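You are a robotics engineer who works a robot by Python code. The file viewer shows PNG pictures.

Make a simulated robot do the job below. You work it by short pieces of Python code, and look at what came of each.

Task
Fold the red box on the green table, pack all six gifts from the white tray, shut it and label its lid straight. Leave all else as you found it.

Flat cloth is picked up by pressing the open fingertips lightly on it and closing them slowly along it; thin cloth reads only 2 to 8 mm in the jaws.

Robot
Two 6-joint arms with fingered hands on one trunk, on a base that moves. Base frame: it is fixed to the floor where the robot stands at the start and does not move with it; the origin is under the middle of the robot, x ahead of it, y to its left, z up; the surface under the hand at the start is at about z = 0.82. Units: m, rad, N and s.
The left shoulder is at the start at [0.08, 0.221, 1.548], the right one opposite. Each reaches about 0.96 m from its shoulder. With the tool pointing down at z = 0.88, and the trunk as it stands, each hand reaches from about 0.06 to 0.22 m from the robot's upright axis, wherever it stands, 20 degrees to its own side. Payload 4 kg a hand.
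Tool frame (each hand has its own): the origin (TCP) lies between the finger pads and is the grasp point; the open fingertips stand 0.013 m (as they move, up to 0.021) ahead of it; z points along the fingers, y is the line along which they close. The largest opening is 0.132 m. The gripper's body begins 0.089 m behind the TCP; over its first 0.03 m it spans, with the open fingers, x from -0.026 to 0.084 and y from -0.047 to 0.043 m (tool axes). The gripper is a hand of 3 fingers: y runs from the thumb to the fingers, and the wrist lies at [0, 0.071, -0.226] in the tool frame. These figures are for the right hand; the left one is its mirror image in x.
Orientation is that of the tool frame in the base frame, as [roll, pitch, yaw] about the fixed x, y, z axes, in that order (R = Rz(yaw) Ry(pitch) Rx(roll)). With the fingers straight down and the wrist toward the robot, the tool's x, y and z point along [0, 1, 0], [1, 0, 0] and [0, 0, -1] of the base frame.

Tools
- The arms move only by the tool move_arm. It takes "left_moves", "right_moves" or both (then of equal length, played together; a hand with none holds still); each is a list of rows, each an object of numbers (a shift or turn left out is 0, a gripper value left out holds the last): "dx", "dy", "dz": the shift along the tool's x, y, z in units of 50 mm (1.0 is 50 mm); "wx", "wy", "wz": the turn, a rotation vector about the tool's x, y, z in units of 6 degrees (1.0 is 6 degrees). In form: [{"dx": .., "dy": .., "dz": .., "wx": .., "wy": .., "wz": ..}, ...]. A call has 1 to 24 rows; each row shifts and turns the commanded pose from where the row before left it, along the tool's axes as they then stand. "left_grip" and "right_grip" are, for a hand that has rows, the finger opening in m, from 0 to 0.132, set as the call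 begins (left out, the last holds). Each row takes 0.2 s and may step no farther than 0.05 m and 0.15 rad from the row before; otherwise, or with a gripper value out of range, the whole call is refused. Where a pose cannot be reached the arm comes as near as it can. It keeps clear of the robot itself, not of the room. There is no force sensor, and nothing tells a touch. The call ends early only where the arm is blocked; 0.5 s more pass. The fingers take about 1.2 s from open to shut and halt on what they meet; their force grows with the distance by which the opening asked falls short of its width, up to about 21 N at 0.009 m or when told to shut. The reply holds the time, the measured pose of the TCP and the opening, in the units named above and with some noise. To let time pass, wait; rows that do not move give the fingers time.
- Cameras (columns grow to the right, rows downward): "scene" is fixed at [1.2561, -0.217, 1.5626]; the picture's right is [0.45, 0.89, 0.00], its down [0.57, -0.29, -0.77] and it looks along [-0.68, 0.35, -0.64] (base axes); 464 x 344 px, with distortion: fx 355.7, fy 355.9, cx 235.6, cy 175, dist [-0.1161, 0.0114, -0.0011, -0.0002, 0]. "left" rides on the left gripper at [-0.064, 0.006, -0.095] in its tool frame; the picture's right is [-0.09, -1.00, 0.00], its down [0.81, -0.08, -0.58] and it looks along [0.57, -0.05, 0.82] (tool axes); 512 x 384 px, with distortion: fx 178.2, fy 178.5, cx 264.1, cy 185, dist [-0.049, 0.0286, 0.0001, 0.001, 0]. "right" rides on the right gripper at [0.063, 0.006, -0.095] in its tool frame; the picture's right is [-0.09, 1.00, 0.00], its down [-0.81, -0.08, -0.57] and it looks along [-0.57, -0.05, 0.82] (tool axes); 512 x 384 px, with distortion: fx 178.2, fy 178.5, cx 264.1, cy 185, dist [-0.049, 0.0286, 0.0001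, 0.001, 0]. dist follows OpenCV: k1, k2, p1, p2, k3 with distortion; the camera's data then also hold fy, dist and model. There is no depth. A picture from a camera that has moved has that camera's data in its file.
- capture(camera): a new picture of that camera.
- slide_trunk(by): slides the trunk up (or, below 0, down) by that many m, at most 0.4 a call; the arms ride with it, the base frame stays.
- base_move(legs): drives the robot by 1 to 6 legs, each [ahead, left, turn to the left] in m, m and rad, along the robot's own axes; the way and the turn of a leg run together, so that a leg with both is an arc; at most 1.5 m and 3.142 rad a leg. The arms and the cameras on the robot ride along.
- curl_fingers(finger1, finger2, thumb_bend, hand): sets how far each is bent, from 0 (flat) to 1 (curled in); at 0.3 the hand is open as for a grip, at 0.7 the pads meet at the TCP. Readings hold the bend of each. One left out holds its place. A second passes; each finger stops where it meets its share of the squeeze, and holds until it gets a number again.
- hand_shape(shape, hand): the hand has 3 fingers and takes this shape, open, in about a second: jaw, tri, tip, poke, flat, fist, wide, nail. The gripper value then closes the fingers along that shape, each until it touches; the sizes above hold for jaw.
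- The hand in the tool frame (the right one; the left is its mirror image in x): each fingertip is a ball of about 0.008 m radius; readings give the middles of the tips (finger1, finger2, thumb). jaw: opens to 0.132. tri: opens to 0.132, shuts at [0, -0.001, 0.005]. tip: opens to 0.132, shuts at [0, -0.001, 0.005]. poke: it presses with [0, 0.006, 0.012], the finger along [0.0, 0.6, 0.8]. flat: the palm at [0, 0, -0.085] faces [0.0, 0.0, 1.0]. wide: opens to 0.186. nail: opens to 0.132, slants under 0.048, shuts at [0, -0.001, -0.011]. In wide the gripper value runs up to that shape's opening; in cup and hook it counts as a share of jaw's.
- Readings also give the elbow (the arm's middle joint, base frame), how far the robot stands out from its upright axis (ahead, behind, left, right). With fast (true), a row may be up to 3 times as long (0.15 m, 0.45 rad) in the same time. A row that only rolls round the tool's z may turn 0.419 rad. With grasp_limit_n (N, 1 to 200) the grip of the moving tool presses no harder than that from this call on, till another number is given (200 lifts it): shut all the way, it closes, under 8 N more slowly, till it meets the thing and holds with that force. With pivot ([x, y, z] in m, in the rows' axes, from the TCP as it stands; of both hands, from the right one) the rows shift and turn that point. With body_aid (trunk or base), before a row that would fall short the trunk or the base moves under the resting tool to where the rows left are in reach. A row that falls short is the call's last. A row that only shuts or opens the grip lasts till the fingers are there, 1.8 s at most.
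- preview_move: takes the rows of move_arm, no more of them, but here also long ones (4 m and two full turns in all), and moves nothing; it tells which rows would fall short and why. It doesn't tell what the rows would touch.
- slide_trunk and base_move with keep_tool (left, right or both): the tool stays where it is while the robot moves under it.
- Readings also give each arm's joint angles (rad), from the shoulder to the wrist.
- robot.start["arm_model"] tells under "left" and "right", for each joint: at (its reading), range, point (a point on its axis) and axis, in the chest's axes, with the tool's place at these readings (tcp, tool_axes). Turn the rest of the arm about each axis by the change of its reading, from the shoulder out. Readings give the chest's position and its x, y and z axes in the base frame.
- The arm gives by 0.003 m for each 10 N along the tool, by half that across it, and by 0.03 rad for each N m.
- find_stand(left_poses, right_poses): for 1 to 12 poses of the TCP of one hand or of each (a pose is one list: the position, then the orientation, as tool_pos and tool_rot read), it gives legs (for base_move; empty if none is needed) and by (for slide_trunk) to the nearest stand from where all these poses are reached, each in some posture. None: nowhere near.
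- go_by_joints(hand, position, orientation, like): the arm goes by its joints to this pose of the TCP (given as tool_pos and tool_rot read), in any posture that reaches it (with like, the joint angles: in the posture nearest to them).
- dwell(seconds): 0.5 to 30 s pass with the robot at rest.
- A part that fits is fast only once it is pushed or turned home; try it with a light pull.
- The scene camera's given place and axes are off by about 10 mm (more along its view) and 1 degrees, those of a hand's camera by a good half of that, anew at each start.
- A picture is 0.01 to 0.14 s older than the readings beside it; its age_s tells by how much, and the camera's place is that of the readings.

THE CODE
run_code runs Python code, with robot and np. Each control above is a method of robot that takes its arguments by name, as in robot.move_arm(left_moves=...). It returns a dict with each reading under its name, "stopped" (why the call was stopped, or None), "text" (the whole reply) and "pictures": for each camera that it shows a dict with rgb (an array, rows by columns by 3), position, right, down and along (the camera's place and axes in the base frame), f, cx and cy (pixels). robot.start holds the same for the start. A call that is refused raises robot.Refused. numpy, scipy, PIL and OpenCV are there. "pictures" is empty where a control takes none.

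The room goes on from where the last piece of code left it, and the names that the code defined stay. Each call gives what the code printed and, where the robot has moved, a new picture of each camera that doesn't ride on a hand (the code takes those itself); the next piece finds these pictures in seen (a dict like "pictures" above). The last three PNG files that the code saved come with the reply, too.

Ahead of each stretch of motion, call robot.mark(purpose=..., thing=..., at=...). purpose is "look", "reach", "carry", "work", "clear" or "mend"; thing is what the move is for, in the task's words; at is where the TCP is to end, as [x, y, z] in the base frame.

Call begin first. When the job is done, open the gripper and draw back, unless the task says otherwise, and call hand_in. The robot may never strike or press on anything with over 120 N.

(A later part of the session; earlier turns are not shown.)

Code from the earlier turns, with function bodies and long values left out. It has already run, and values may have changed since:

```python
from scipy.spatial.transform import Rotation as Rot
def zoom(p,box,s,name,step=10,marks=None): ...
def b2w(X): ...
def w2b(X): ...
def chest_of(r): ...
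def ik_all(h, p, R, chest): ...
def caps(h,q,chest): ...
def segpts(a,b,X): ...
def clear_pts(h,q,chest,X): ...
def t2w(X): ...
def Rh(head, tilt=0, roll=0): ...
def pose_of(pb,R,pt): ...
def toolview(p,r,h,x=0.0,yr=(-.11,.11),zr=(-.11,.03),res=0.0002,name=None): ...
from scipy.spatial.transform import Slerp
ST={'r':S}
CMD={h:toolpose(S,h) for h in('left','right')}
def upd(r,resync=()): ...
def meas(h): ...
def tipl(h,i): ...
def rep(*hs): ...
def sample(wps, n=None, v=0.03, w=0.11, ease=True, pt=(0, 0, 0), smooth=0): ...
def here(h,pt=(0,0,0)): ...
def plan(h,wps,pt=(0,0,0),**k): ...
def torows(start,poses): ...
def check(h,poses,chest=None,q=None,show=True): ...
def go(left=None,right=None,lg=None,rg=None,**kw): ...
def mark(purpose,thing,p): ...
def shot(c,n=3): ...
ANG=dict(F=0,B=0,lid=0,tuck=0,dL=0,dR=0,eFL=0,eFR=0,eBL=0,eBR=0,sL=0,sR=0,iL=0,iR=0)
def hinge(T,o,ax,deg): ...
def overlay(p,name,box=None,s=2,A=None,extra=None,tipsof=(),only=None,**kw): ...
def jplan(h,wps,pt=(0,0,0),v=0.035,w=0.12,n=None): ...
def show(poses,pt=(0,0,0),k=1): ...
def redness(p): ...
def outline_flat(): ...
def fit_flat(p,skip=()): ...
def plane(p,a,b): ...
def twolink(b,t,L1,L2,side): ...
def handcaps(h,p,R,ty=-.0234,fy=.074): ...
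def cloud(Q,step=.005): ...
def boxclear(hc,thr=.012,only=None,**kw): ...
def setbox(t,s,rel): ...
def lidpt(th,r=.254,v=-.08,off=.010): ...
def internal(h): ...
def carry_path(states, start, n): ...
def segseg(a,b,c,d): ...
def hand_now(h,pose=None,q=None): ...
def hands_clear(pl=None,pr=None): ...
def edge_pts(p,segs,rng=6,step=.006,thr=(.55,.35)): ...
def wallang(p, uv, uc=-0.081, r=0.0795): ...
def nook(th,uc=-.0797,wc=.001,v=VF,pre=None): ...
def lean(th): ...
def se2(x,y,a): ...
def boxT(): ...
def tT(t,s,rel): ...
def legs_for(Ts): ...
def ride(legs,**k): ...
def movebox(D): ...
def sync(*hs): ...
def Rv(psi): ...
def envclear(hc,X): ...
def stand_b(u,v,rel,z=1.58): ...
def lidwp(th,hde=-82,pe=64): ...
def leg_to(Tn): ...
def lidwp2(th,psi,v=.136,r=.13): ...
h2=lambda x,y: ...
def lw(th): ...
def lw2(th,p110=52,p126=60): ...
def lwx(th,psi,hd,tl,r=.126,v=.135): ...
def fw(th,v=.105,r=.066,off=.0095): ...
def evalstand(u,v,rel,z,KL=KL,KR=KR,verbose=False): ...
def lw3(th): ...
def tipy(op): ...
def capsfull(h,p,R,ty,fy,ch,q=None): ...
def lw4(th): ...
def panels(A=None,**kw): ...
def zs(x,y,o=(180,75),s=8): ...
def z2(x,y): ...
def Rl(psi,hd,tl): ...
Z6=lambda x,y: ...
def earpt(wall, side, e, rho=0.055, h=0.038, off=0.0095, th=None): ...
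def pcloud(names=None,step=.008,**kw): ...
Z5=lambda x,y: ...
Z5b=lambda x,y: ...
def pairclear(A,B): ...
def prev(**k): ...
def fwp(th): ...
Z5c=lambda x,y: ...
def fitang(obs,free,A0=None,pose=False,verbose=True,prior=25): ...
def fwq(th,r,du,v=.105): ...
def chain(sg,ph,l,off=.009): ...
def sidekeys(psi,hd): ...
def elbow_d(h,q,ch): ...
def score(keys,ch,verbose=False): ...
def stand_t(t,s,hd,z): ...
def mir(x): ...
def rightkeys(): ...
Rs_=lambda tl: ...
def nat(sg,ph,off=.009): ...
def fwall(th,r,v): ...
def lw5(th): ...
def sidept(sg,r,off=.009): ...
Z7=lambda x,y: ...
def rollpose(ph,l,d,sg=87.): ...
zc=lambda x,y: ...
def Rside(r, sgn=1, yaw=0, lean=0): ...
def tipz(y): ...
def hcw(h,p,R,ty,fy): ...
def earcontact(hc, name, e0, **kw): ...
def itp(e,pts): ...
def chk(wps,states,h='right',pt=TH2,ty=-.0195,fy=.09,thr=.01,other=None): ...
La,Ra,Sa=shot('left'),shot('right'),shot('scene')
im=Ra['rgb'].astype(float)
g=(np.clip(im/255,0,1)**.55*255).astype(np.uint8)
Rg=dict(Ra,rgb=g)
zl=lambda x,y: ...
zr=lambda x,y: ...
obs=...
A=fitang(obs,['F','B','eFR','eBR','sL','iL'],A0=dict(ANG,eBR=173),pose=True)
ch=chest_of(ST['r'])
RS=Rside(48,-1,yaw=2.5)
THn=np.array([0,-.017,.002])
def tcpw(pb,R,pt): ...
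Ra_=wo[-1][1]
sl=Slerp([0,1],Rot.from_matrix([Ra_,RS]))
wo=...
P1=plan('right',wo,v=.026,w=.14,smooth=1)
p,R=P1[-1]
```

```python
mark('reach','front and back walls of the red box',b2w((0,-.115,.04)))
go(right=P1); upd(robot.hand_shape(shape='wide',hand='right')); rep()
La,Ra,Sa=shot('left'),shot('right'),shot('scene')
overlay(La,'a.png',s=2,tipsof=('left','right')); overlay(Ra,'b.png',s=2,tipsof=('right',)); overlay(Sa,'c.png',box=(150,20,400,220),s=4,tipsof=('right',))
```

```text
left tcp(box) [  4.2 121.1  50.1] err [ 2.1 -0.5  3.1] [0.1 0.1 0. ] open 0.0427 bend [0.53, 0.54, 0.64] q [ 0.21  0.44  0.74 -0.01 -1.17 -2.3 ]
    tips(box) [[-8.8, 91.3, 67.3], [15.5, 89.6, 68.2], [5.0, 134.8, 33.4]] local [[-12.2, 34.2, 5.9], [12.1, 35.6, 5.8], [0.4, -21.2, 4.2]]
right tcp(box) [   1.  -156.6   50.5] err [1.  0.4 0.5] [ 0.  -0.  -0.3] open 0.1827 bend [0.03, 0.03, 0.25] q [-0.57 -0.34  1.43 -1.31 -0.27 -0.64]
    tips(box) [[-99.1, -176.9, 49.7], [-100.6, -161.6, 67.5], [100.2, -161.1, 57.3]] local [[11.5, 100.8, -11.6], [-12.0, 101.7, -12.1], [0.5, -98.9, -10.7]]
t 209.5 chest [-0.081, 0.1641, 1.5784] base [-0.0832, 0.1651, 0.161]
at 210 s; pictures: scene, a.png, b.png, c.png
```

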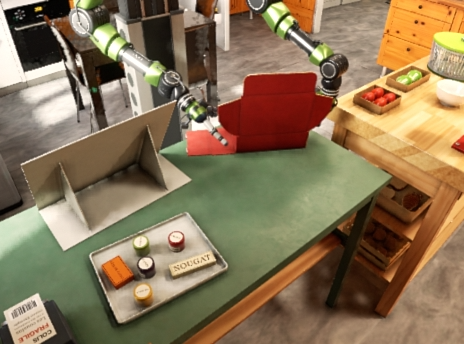

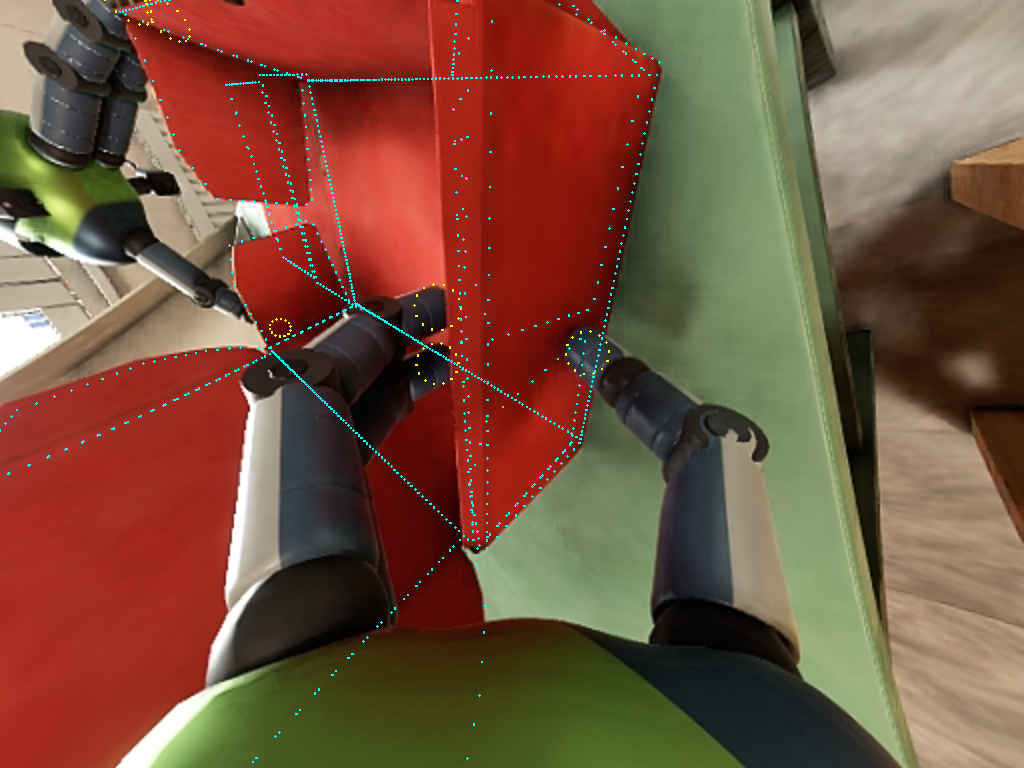

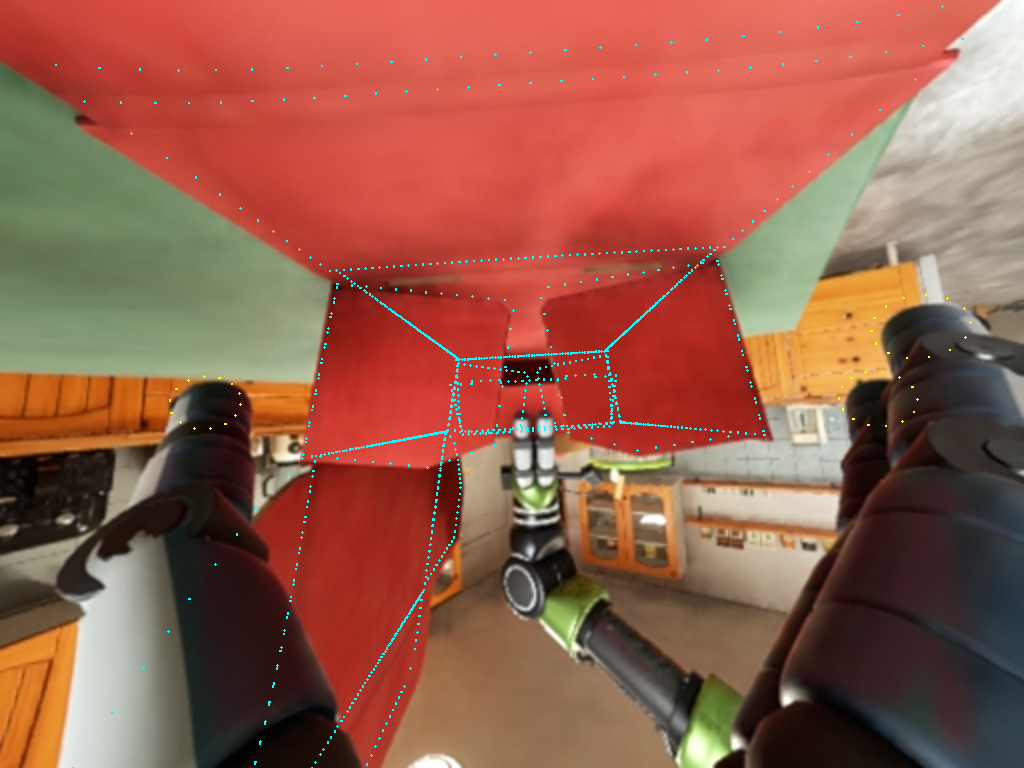

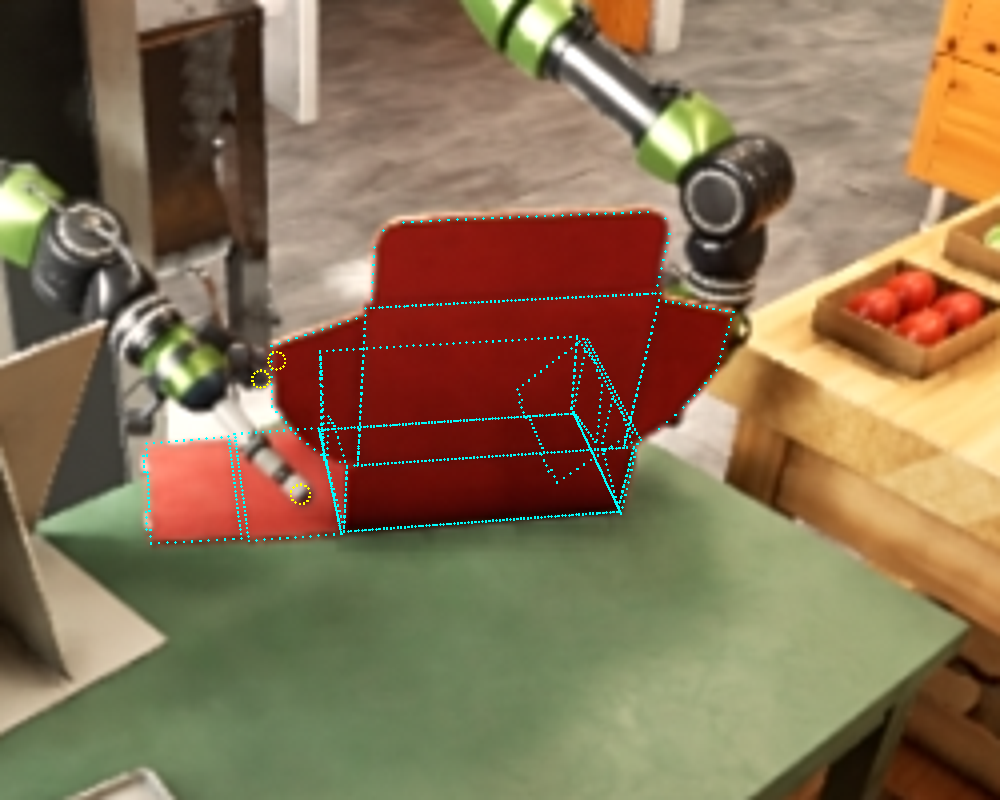

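```python
P1=plan('right',[((.0005,-.135,.034),RS),((.0005,-.1145,.031),RS)],v=.012,n=5); check('right',P1)
go(right=P1); rep('right')
mark('work','front and back walls of the red box',CMD['right'][0])
go(right=[CMD['right']]*4,rg=.158,grasp_limit_n=6); rep()
La,Ra,Sa=shot('left'),shot('right'),shot('scene')
overlay(La,'a.png',s=2,tipsof=('left','right'),F=90,B=90); overlay(Ra,'b.png',s=2,tipsof=('right',),F=90,B=90); overlay(Sa,'c.png',box=(150,20,400,220),s=4,tipsof=('right',),F=90,B=90)
```

```text
right 5 rows: ik err 0.0000 margin 0.83 max step 0.07 stand clear 0.092 (row 0) min|q6| 0.27 end q [-0.65 -0.21  1.26 -1.41 -0.33 -0.49]
right tcp(box) [   1.  -114.6   30.2] err [ 0.5 -0.1 -0.8] [ 0.  -0.  -0.3] open 0.1856 bend [0.02, 0.02, 0.19] q [-0.66 -0.22  1.26 -1.44 -0.34 -0.46]
    tips(box) [[-100.3, -135.0, 29.4], [-101.1, -120.9, 48.5], [104.4, -121.5, 39.8]] local [[11.5, 102.0, -11.7], [-12.1, 102.3, -13.9], [0.2, -103.0, -14.5]]
t 211.0 chest [-0.0808, 0.1643, 1.5785] base [-0.0832, 0.1651, 0.161]
left tcp(box) [  4.2 121.3  50.2] err [ 2.  -0.3  3.2] [0.1 0.1 0.1] open 0.0417 bend [0.54, 0.54, 0.64] q [ 0.21  0.44  0.74 -0.01 -1.17 -2.3 ]
    tips(box) [[-8.0, 91.7, 66.9], [15.8, 90.9, 66.0], [4.9, 135.0, 33.5]] local [[-11.4, 33.7, 6.1], [12.5, 33.3, 6.8], [0.4, -21.2, 4.2]]
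right tcp(box) [   0.7 -115.3   30.7] err [ 0.2 -0.8 -0.3] [ 0.1 -0.1 -0. ] open 0.1783 bend [0.11, 0.06, 0.29] q [-0.66 -0.22  1.26 -1.44 -0.34 -0.46]
    tips(box) [[-92.1, -132.9, 26.4], [-97.6, -119.5, 46.7], [100.1, -120.3, 39.3]] local [[12.1, 93.5, -7.4], [-12.1, 98.4, -10.8], [0.0, -99.1, -12.5]]
t 212.4 chest [-0.081, 0.1627, 1.5782] base [-0.0832, 0.1651, 0.161]
at 213 s; pictures: scene, a.png, b.png, c.png
```

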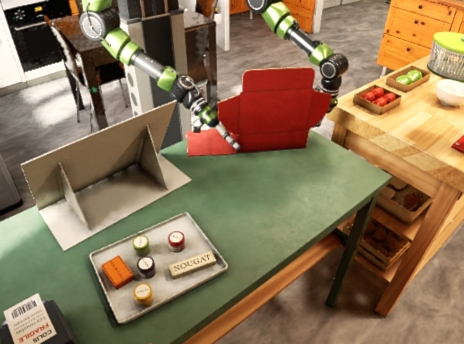

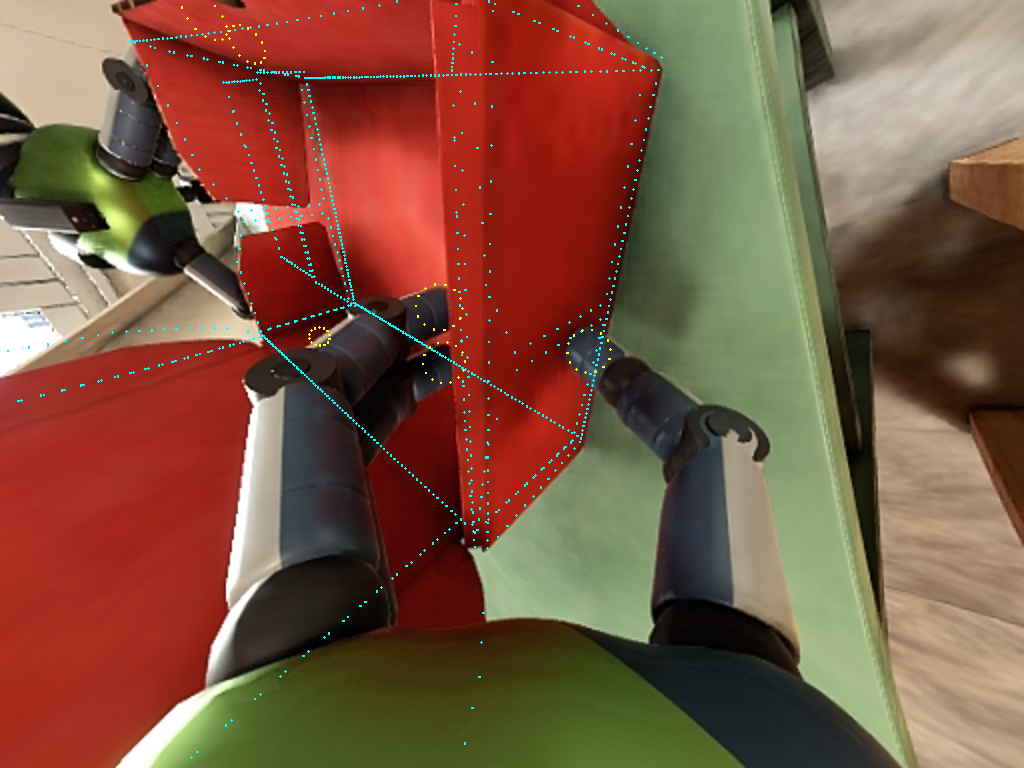

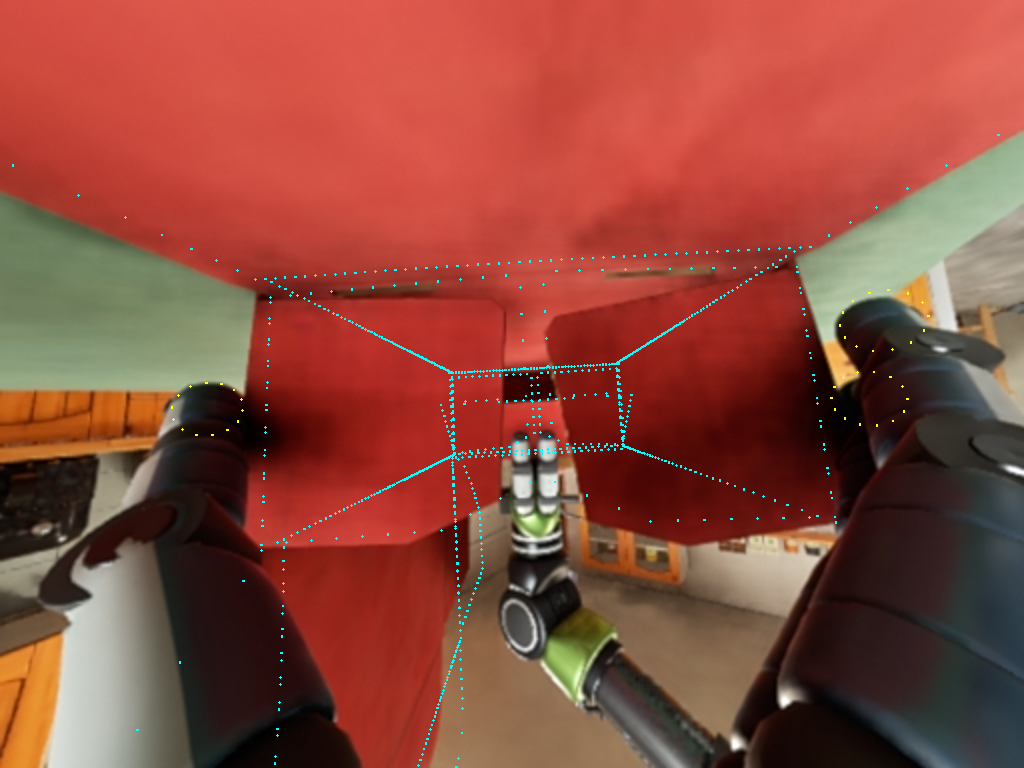

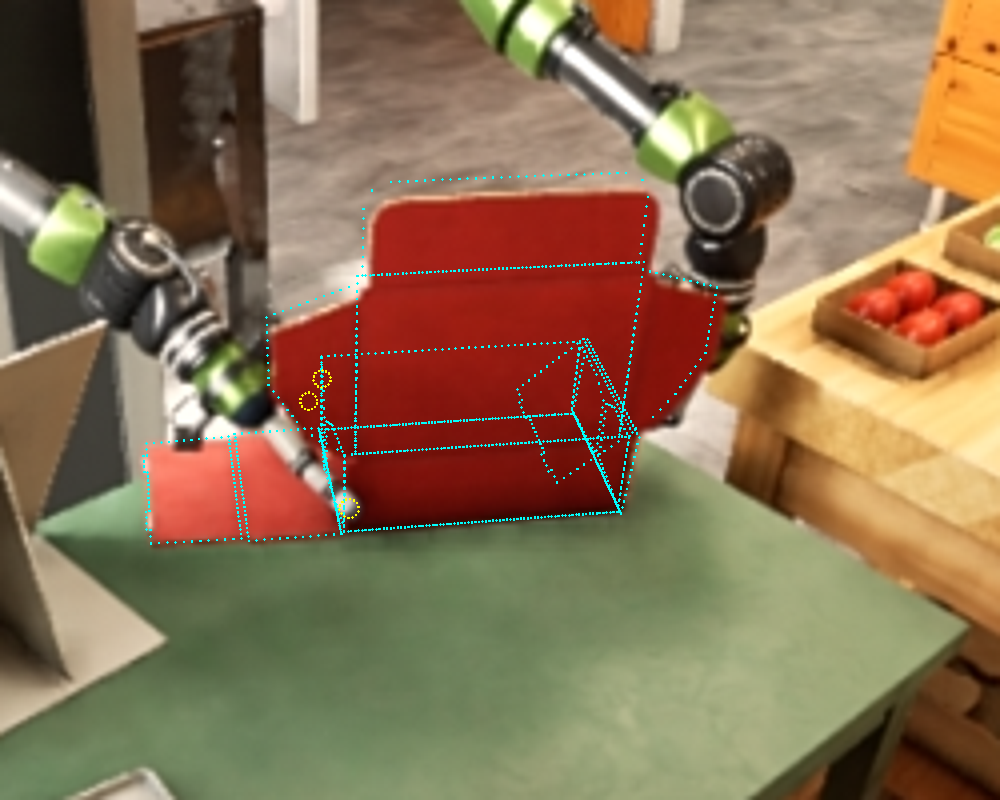

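```python
upd(robot.dwell(seconds=1.0)); rep()
La,Ra,Sa=shot('left'),shot('right'),shot('scene')
overlay(La,'a.png',s=2,tipsof=('left','right'),F=90,B=90); overlay(Ra,'b.png',s=2,tipsof=('right',),F=90,B=90); overlay(Sa,'c.png',box=(150,20,400,220),s=4,tipsof=('right',),F=90,B=90)
```

```text
left tcp(box) [  4.2 121.4  50.3] err [ 2.1 -0.2  3.3] [0.3 0.1 0.1] open 0.0414 bend [0.55, 0.55, 0.64] q [ 0.21  0.44  0.74 -0.01 -1.17 -2.3 ]
    tips(box) [[-8.7, 93.2, 66.8], [15.8, 92.7, 67.2], [4.3, 135.6, 32.8]] local [[-12.2, 32.5, 5.3], [12.3, 32.7, 4.9], [-0.2, -22.0, 4.6]]
right tcp(box) [   0.6 -115.    31. ] err [ 0.1 -0.5 -0. ] [ 0.1 -0.1  0.1] open 0.173 bend [0.14, 0.08, 0.31] q [-0.65 -0.22  1.26 -1.44 -0.33 -0.46]
    tips(box) [[-90.0, -131.7, 25.3], [-96.1, -118.0, 45.6], [98.2, -118.1, 38.3]] local [[12.5, 91.3, -5.7], [-12.0, 96.7, -8.9], [-0.3, -97.4, -10.3]]
t 213.6 chest [-0.0813, 0.1626, 1.5782] base [-0.0832, 0.1651, 0.161]
at 214 s; pictures: scene, a.png, b.png, c.png
```

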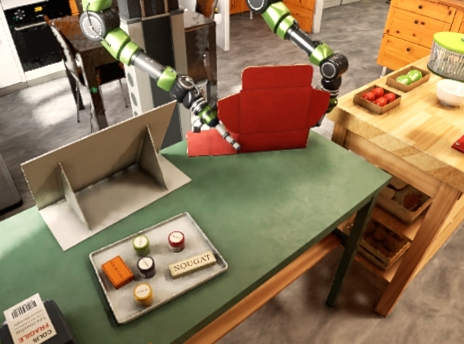

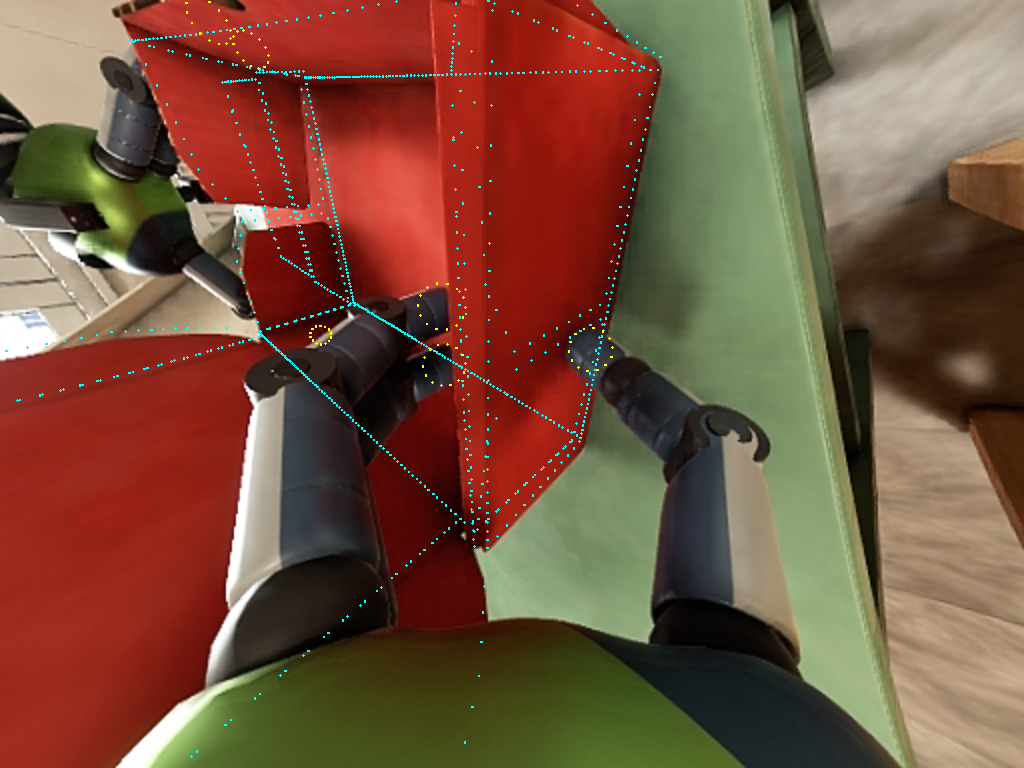

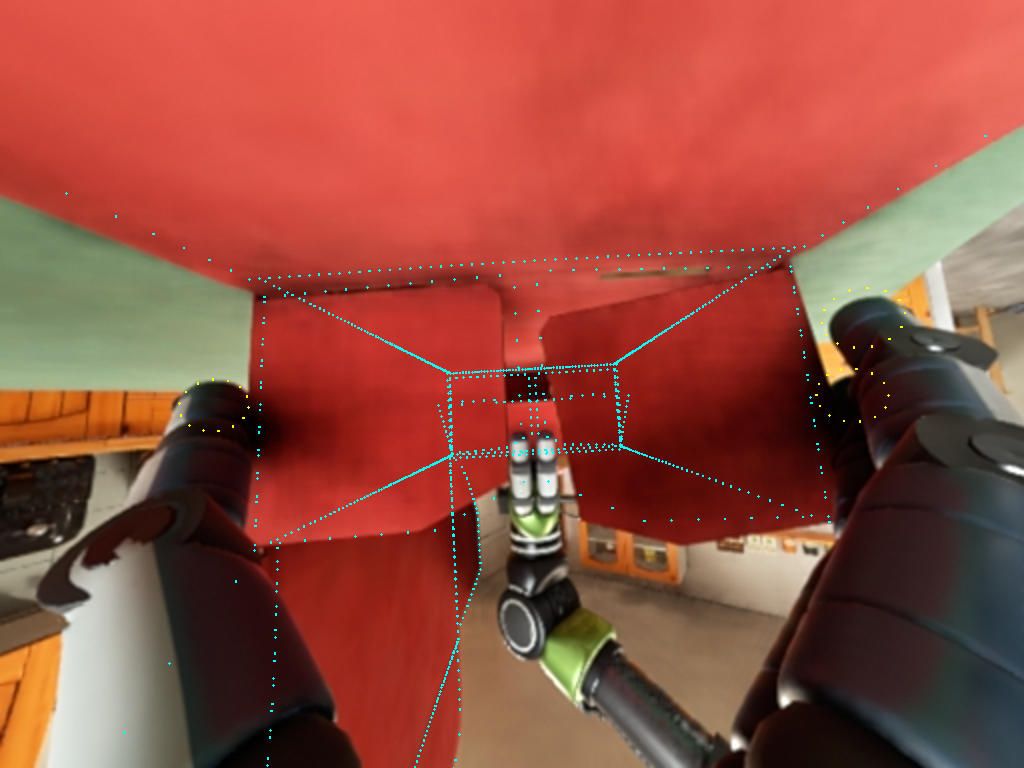

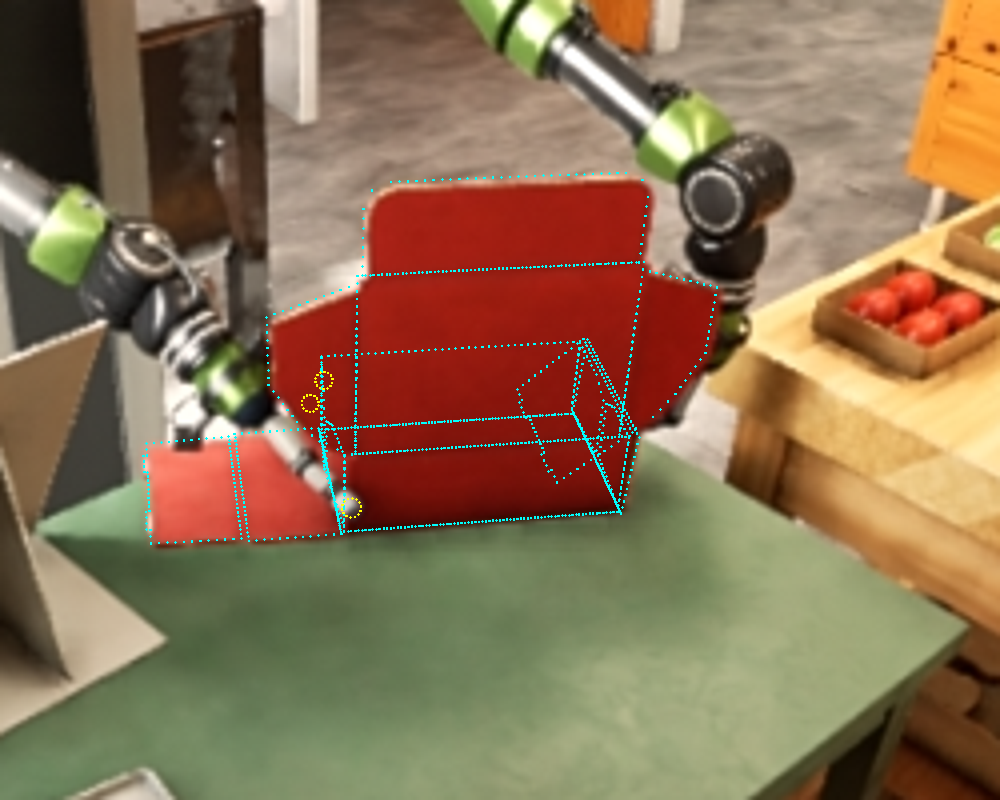

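```python
go(right=[CMD['right']]*3,rg=.166,grasp_limit_n=16); rep()
La,Ra,Sa=shot('left'),shot('right'),shot('scene')
overlay(La,'a.png',s=2,tipsof=('left','right'),F=90,B=90); overlay(Ra,'b.png',s=2,tipsof=('right',),F=90,B=90); overlay(Sa,'c.png',box=(150,20,400,220),s=4,tipsof=('right',),F=90,B=90)
```

```text
left tcp(box) [  4.2 121.5  50.3] err [ 2.  -0.1  3.3] [0.3 0.1 0.1] open 0.0412 bend [0.55, 0.55, 0.64] q [ 0.21  0.44  0.74 -0.01 -1.17 -2.3 ]
    tips(box) [[-8.7, 93.3, 66.8], [15.8, 92.8, 67.2], [4.3, 135.7, 32.8]] local [[-12.2, 32.5, 5.3], [12.3, 32.7, 4.9], [-0.2, -22.0, 4.6]]
right tcp(box) [   0.4 -115.    30.9] err [-0.1 -0.5 -0.1] [ 0.1 -0.2  0.3] open 0.1724 bend [0.15, 0.09, 0.31] q [-0.65 -0.22  1.26 -1.44 -0.33 -0.46]
    tips(box) [[-89.4, -131.6, 25.1], [-95.8, -118.1, 45.8], [98.0, -117.7, 38.4]] local [[12.2, 90.5, -5.5], [-12.4, 96.2, -9.1], [-0.3, -97.4, -10.3]]
t 214.6 chest [-0.0812, 0.1626, 1.5782] base [-0.0832, 0.1651, 0.161]
at 215 s; pictures: scene, a.png, b.png, c.png
```

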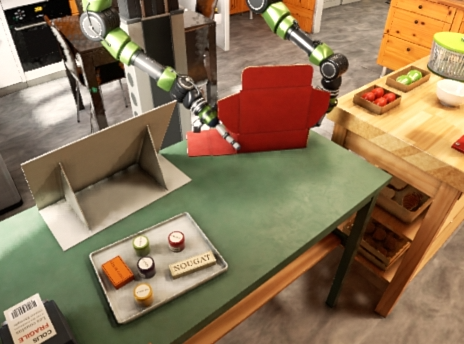

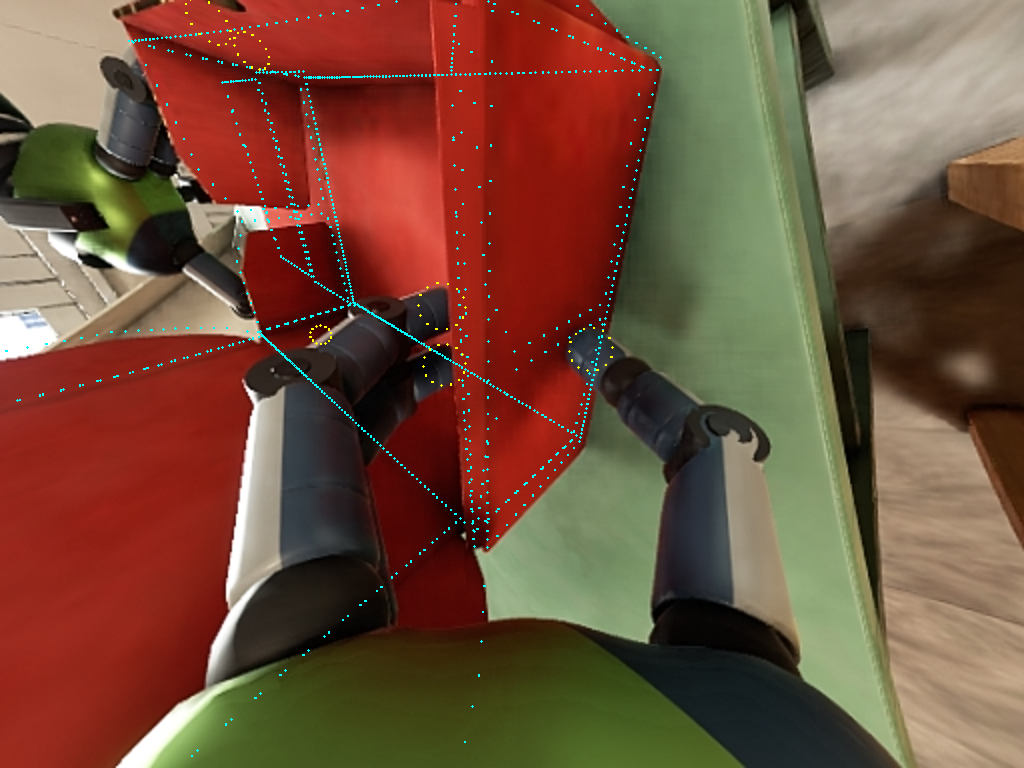

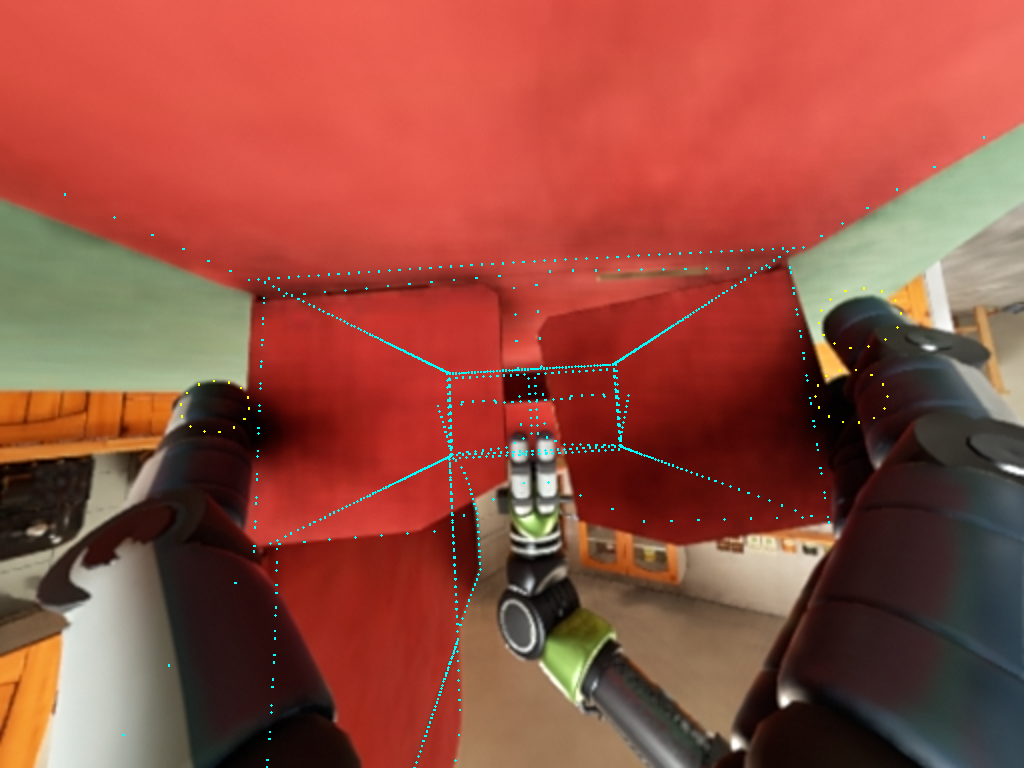

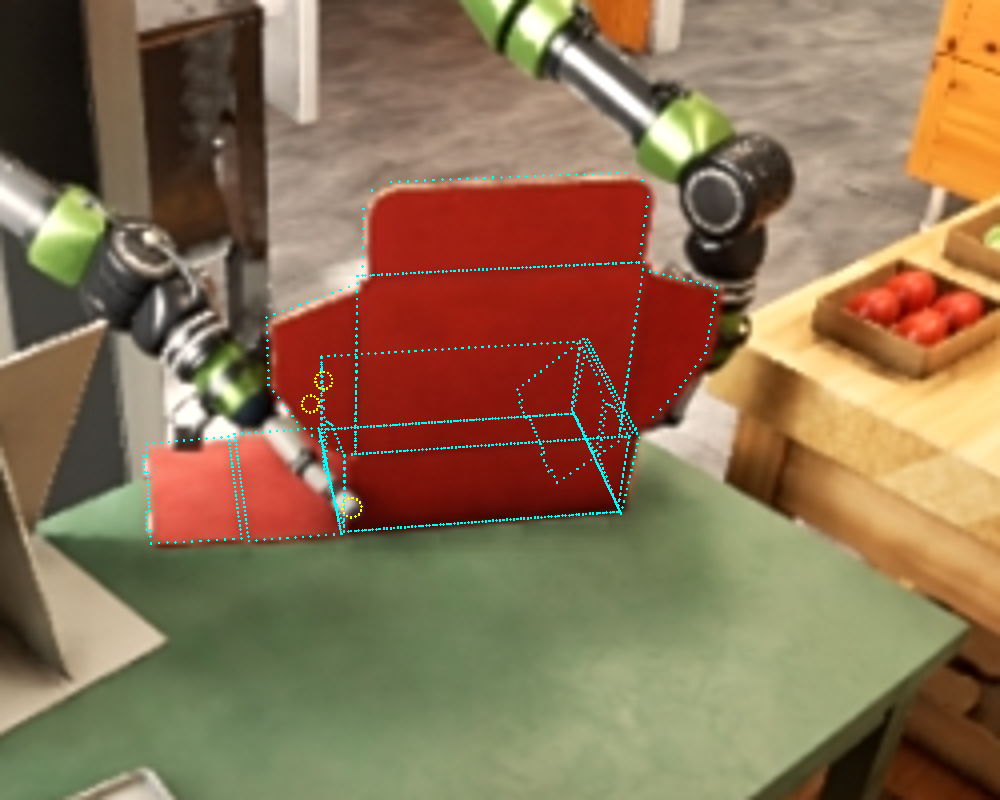

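```python
def gam(p,g=.6): return dict(p,rgb=(np.clip(p['rgb']/255.,0,1)**g*255).astype(np.uint8))
zoom(gam(La,.8),(40,0,350,300),3,'a.png',step=20); zoom(gam(Ra,.7),(100,100,440,300),3,'b.png',step=20); zoom(gam(La,.8),(190,0,340,70),7,'c.png')
```

```text
at 215 s; pictures: a.png, b.png, c.png
```

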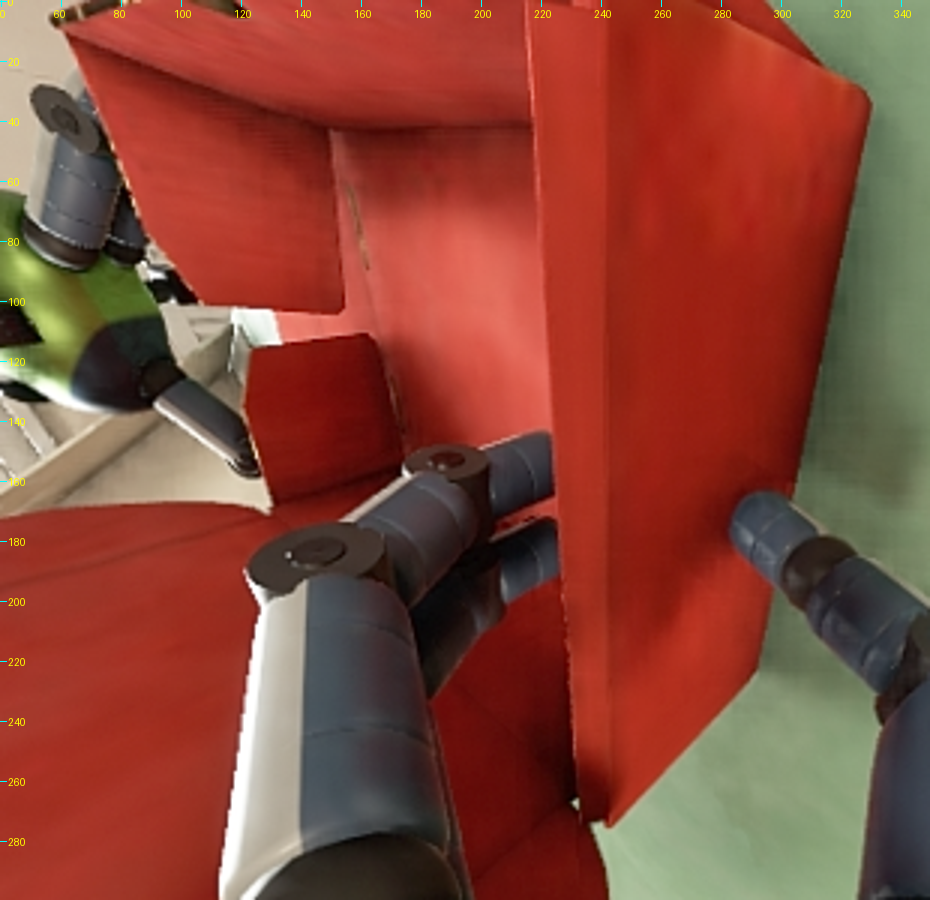

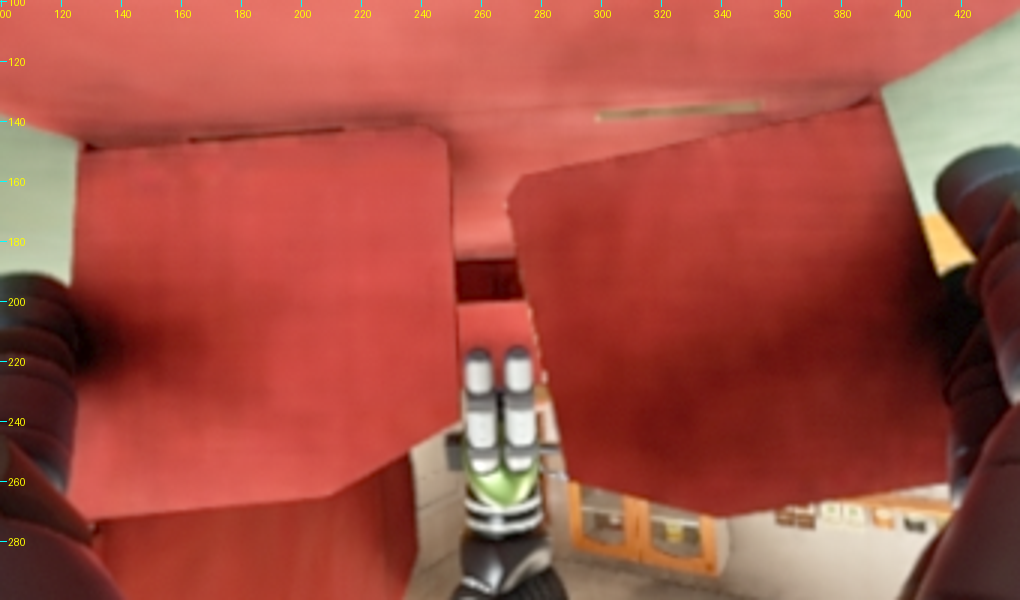

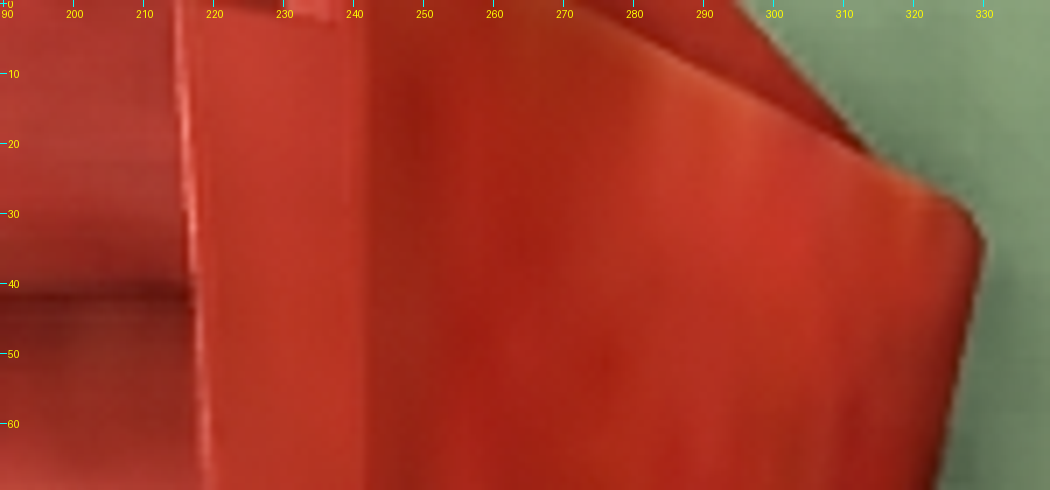

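```python
mark('work','left inner wall of the red box',CMD['left'][0])
upd(robot.curl_fingers(finger1=.49,finger2=.49,hand='left')); rep()
La,Ra,Sa=shot('left'),shot('right'),shot('scene')
overlay(La,'a.png',s=2,tipsof=('left','right'),F=90,B=90); overlay(Ra,'b.png',s=2,tipsof=('right',),F=90,B=90); overlay(Sa,'c.png',box=(150,20,400,220),s=4,tipsof=('right',),F=90,B=90)
```

```text
left tcp(box) [  4.2 121.3  49.4] err [ 2.1 -0.3  2.4] [ 0.1  0.1 -0. ] open 0.0419 bend [0.55, 0.56, 0.63] q [ 0.21  0.44  0.74 -0.01 -1.17 -2.31]
    tips(box) [[-8.8, 93.2, 65.9], [15.6, 93.3, 66.3], [4.2, 135.7, 31.0]] local [[-12.2, 32.5, 5.3], [12.2, 32.1, 4.5], [-0.4, -22.8, 5.1]]
right tcp(box) [   1.4 -116.4   30.7] err [ 0.9 -1.9 -0.3] [ 0.1 -0.1 -0.3] open 0.1642 bend [0.2, 0.14, 0.31] q [-0.66 -0.22  1.26 -1.44 -0.34 -0.46]
    tips(box) [[-83.7, -129.3, 22.4], [-89.8, -116.2, 43.1], [94.4, -118.7, 35.9]] local [[12.4, 85.6, -1.7], [-11.9, 91.1, -5.6], [0.2, -92.8, -7.7]]
t 215.9 chest [-0.0807, 0.1626, 1.5782] base [-0.0832, 0.1651, 0.161]
at 216 s; pictures: scene, a.png, b.png, c.png
```

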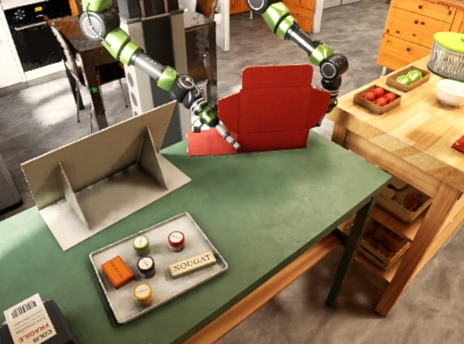

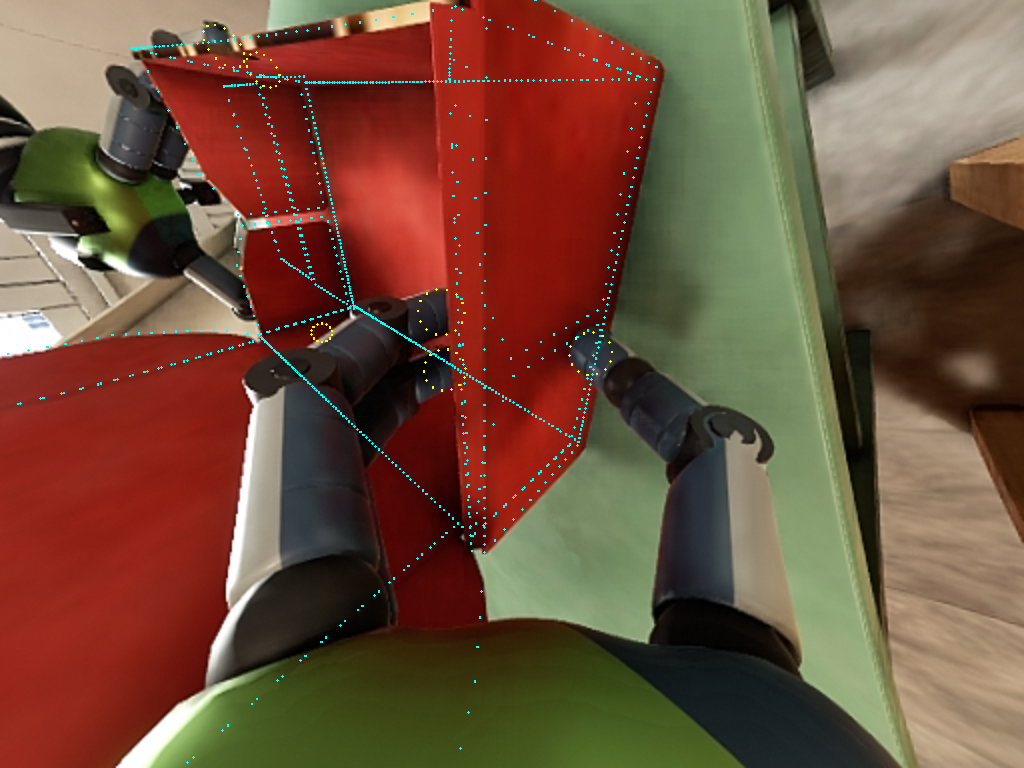

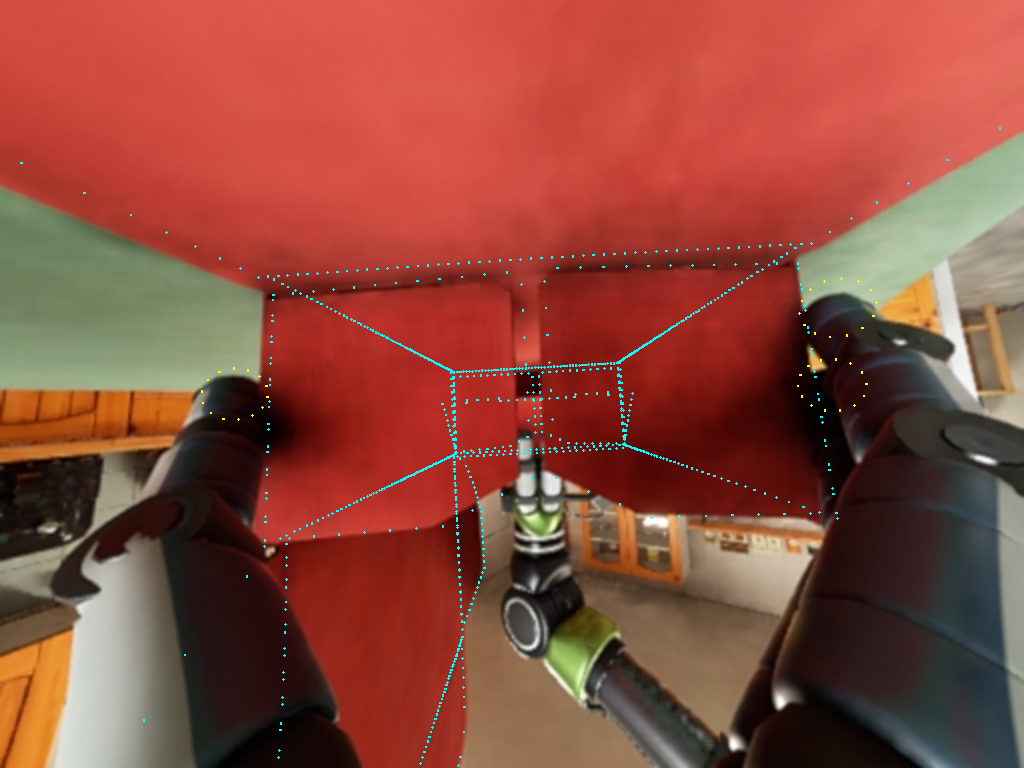

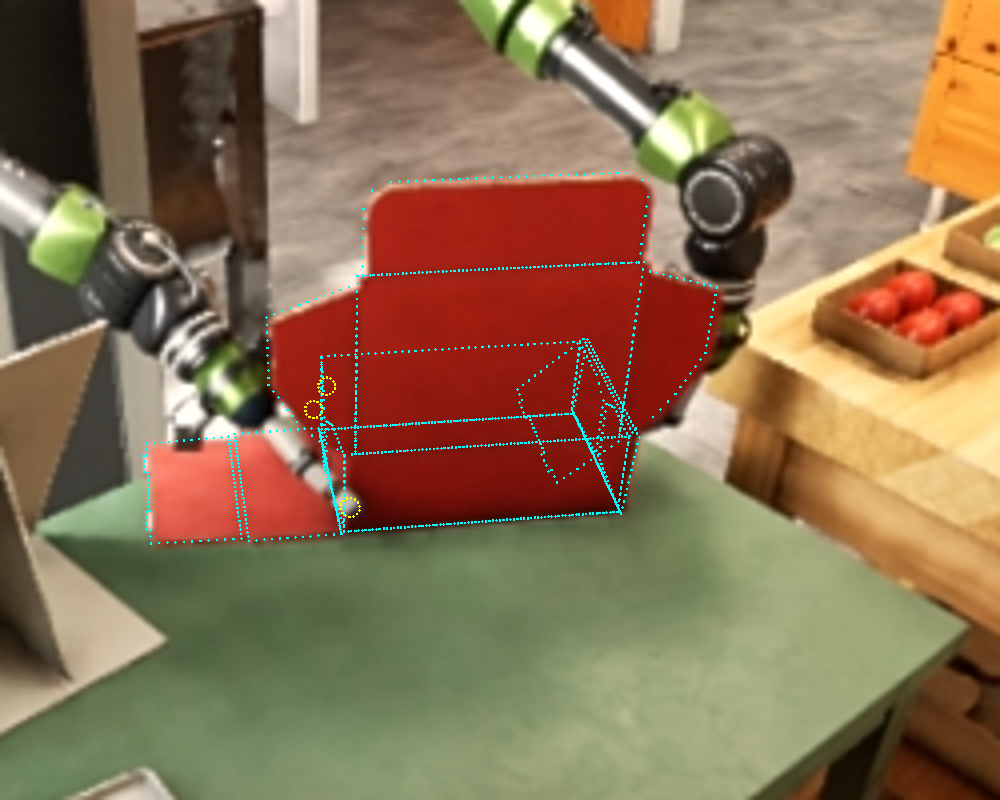

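```python
ANG.update(F=90.5,B=89.3)
upd(robot.curl_fingers(finger1=.72,finger2=.72,hand='left')); rep()
upd(robot.dwell(seconds=.6)); rep('left')
La,Ra,Sa=shot('left'),shot('right'),shot('scene')
overlay(La,'a.png',s=2,tipsof=('left','right'),iL=178); overlay(Ra,'b.png',s=2,tipsof=('right',),iL=178); print(ST['r']['text'][:300])
```

```text
left tcp(box) [  4.2 121.3  49.4] err [ 2.  -0.3  2.4] [ 0.1  0.1 -0. ] open 0.0403 bend [0.56, 0.56, 0.63] q [ 0.21  0.44  0.74 -0.01 -1.17 -2.31]
    tips(box) [[-8.9, 92.7, 64.1], [15.5, 92.8, 62.2], [4.2, 135.7, 31.0]] local [[-12.2, 31.7, 7.0], [12.2, 29.9, 8.0], [-0.4, -22.8, 5.1]]
right tcp(box) [   2.5 -114.6   30.8] err [ 2.  -0.1 -0.2] [ 0.1 -0.1 -0.3] open 0.1673 bend [0.17, 0.13, 0.31] q [-0.66 -0.22  1.26 -1.44 -0.34 -0.46]
    tips(box) [[-85.1, -127.5, 23.9], [-89.5, -115.1, 44.1], [97.0, -117.4, 36.7]] local [[11.3, 88.0, -2.6], [-12.1, 91.9, -6.8], [0.0, -94.3, -8.5]]
t 217.5 chest [-0.0806, 0.163, 1.5781] base [-0.0832, 0.1651, 0.161]
left tcp(box) [  4.2 121.3  49.4] err [ 2.1 -0.3  2.4] [ 0.1  0.1 -0. ] open 0.0403 bend [0.56, 0.56, 0.63] q [ 0.21  0.44  0.74 -0.01 -1.17 -2.31]
    tips(box) [[-8.8, 92.8, 64.1], [15.6, 92.8, 62.2], [4.2, 135.7, 31.0]] local [[-12.2, 31.7, 7.0], [12.2, 29.9, 8.0], [-0.4, -22.8, 5.1]]
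t 218.1 chest [-0.0805, 0.1628, 1.5781] base [-0.0832, 0.1651, 0.161]
clock: 218.1
left_tool_pos: [0.3916, 0.4891, 0.8687]
left_tool_rot: [2.454, 0.001, -0.369]
left_opening: 0.0403
left_shape: fingers
left_bend: [0.56, 0.56, 0.63]
left_fingertips: [[-0.0122, 0.0317, 0.007], [0.0122, 0.0299, 0.008], [-0.0004, -0.0228, 0.0051]]
left_joint angles: [0.213, 0.435, 0.0, 0.
at 218 s; pictures: scene, a.png, b.png
```

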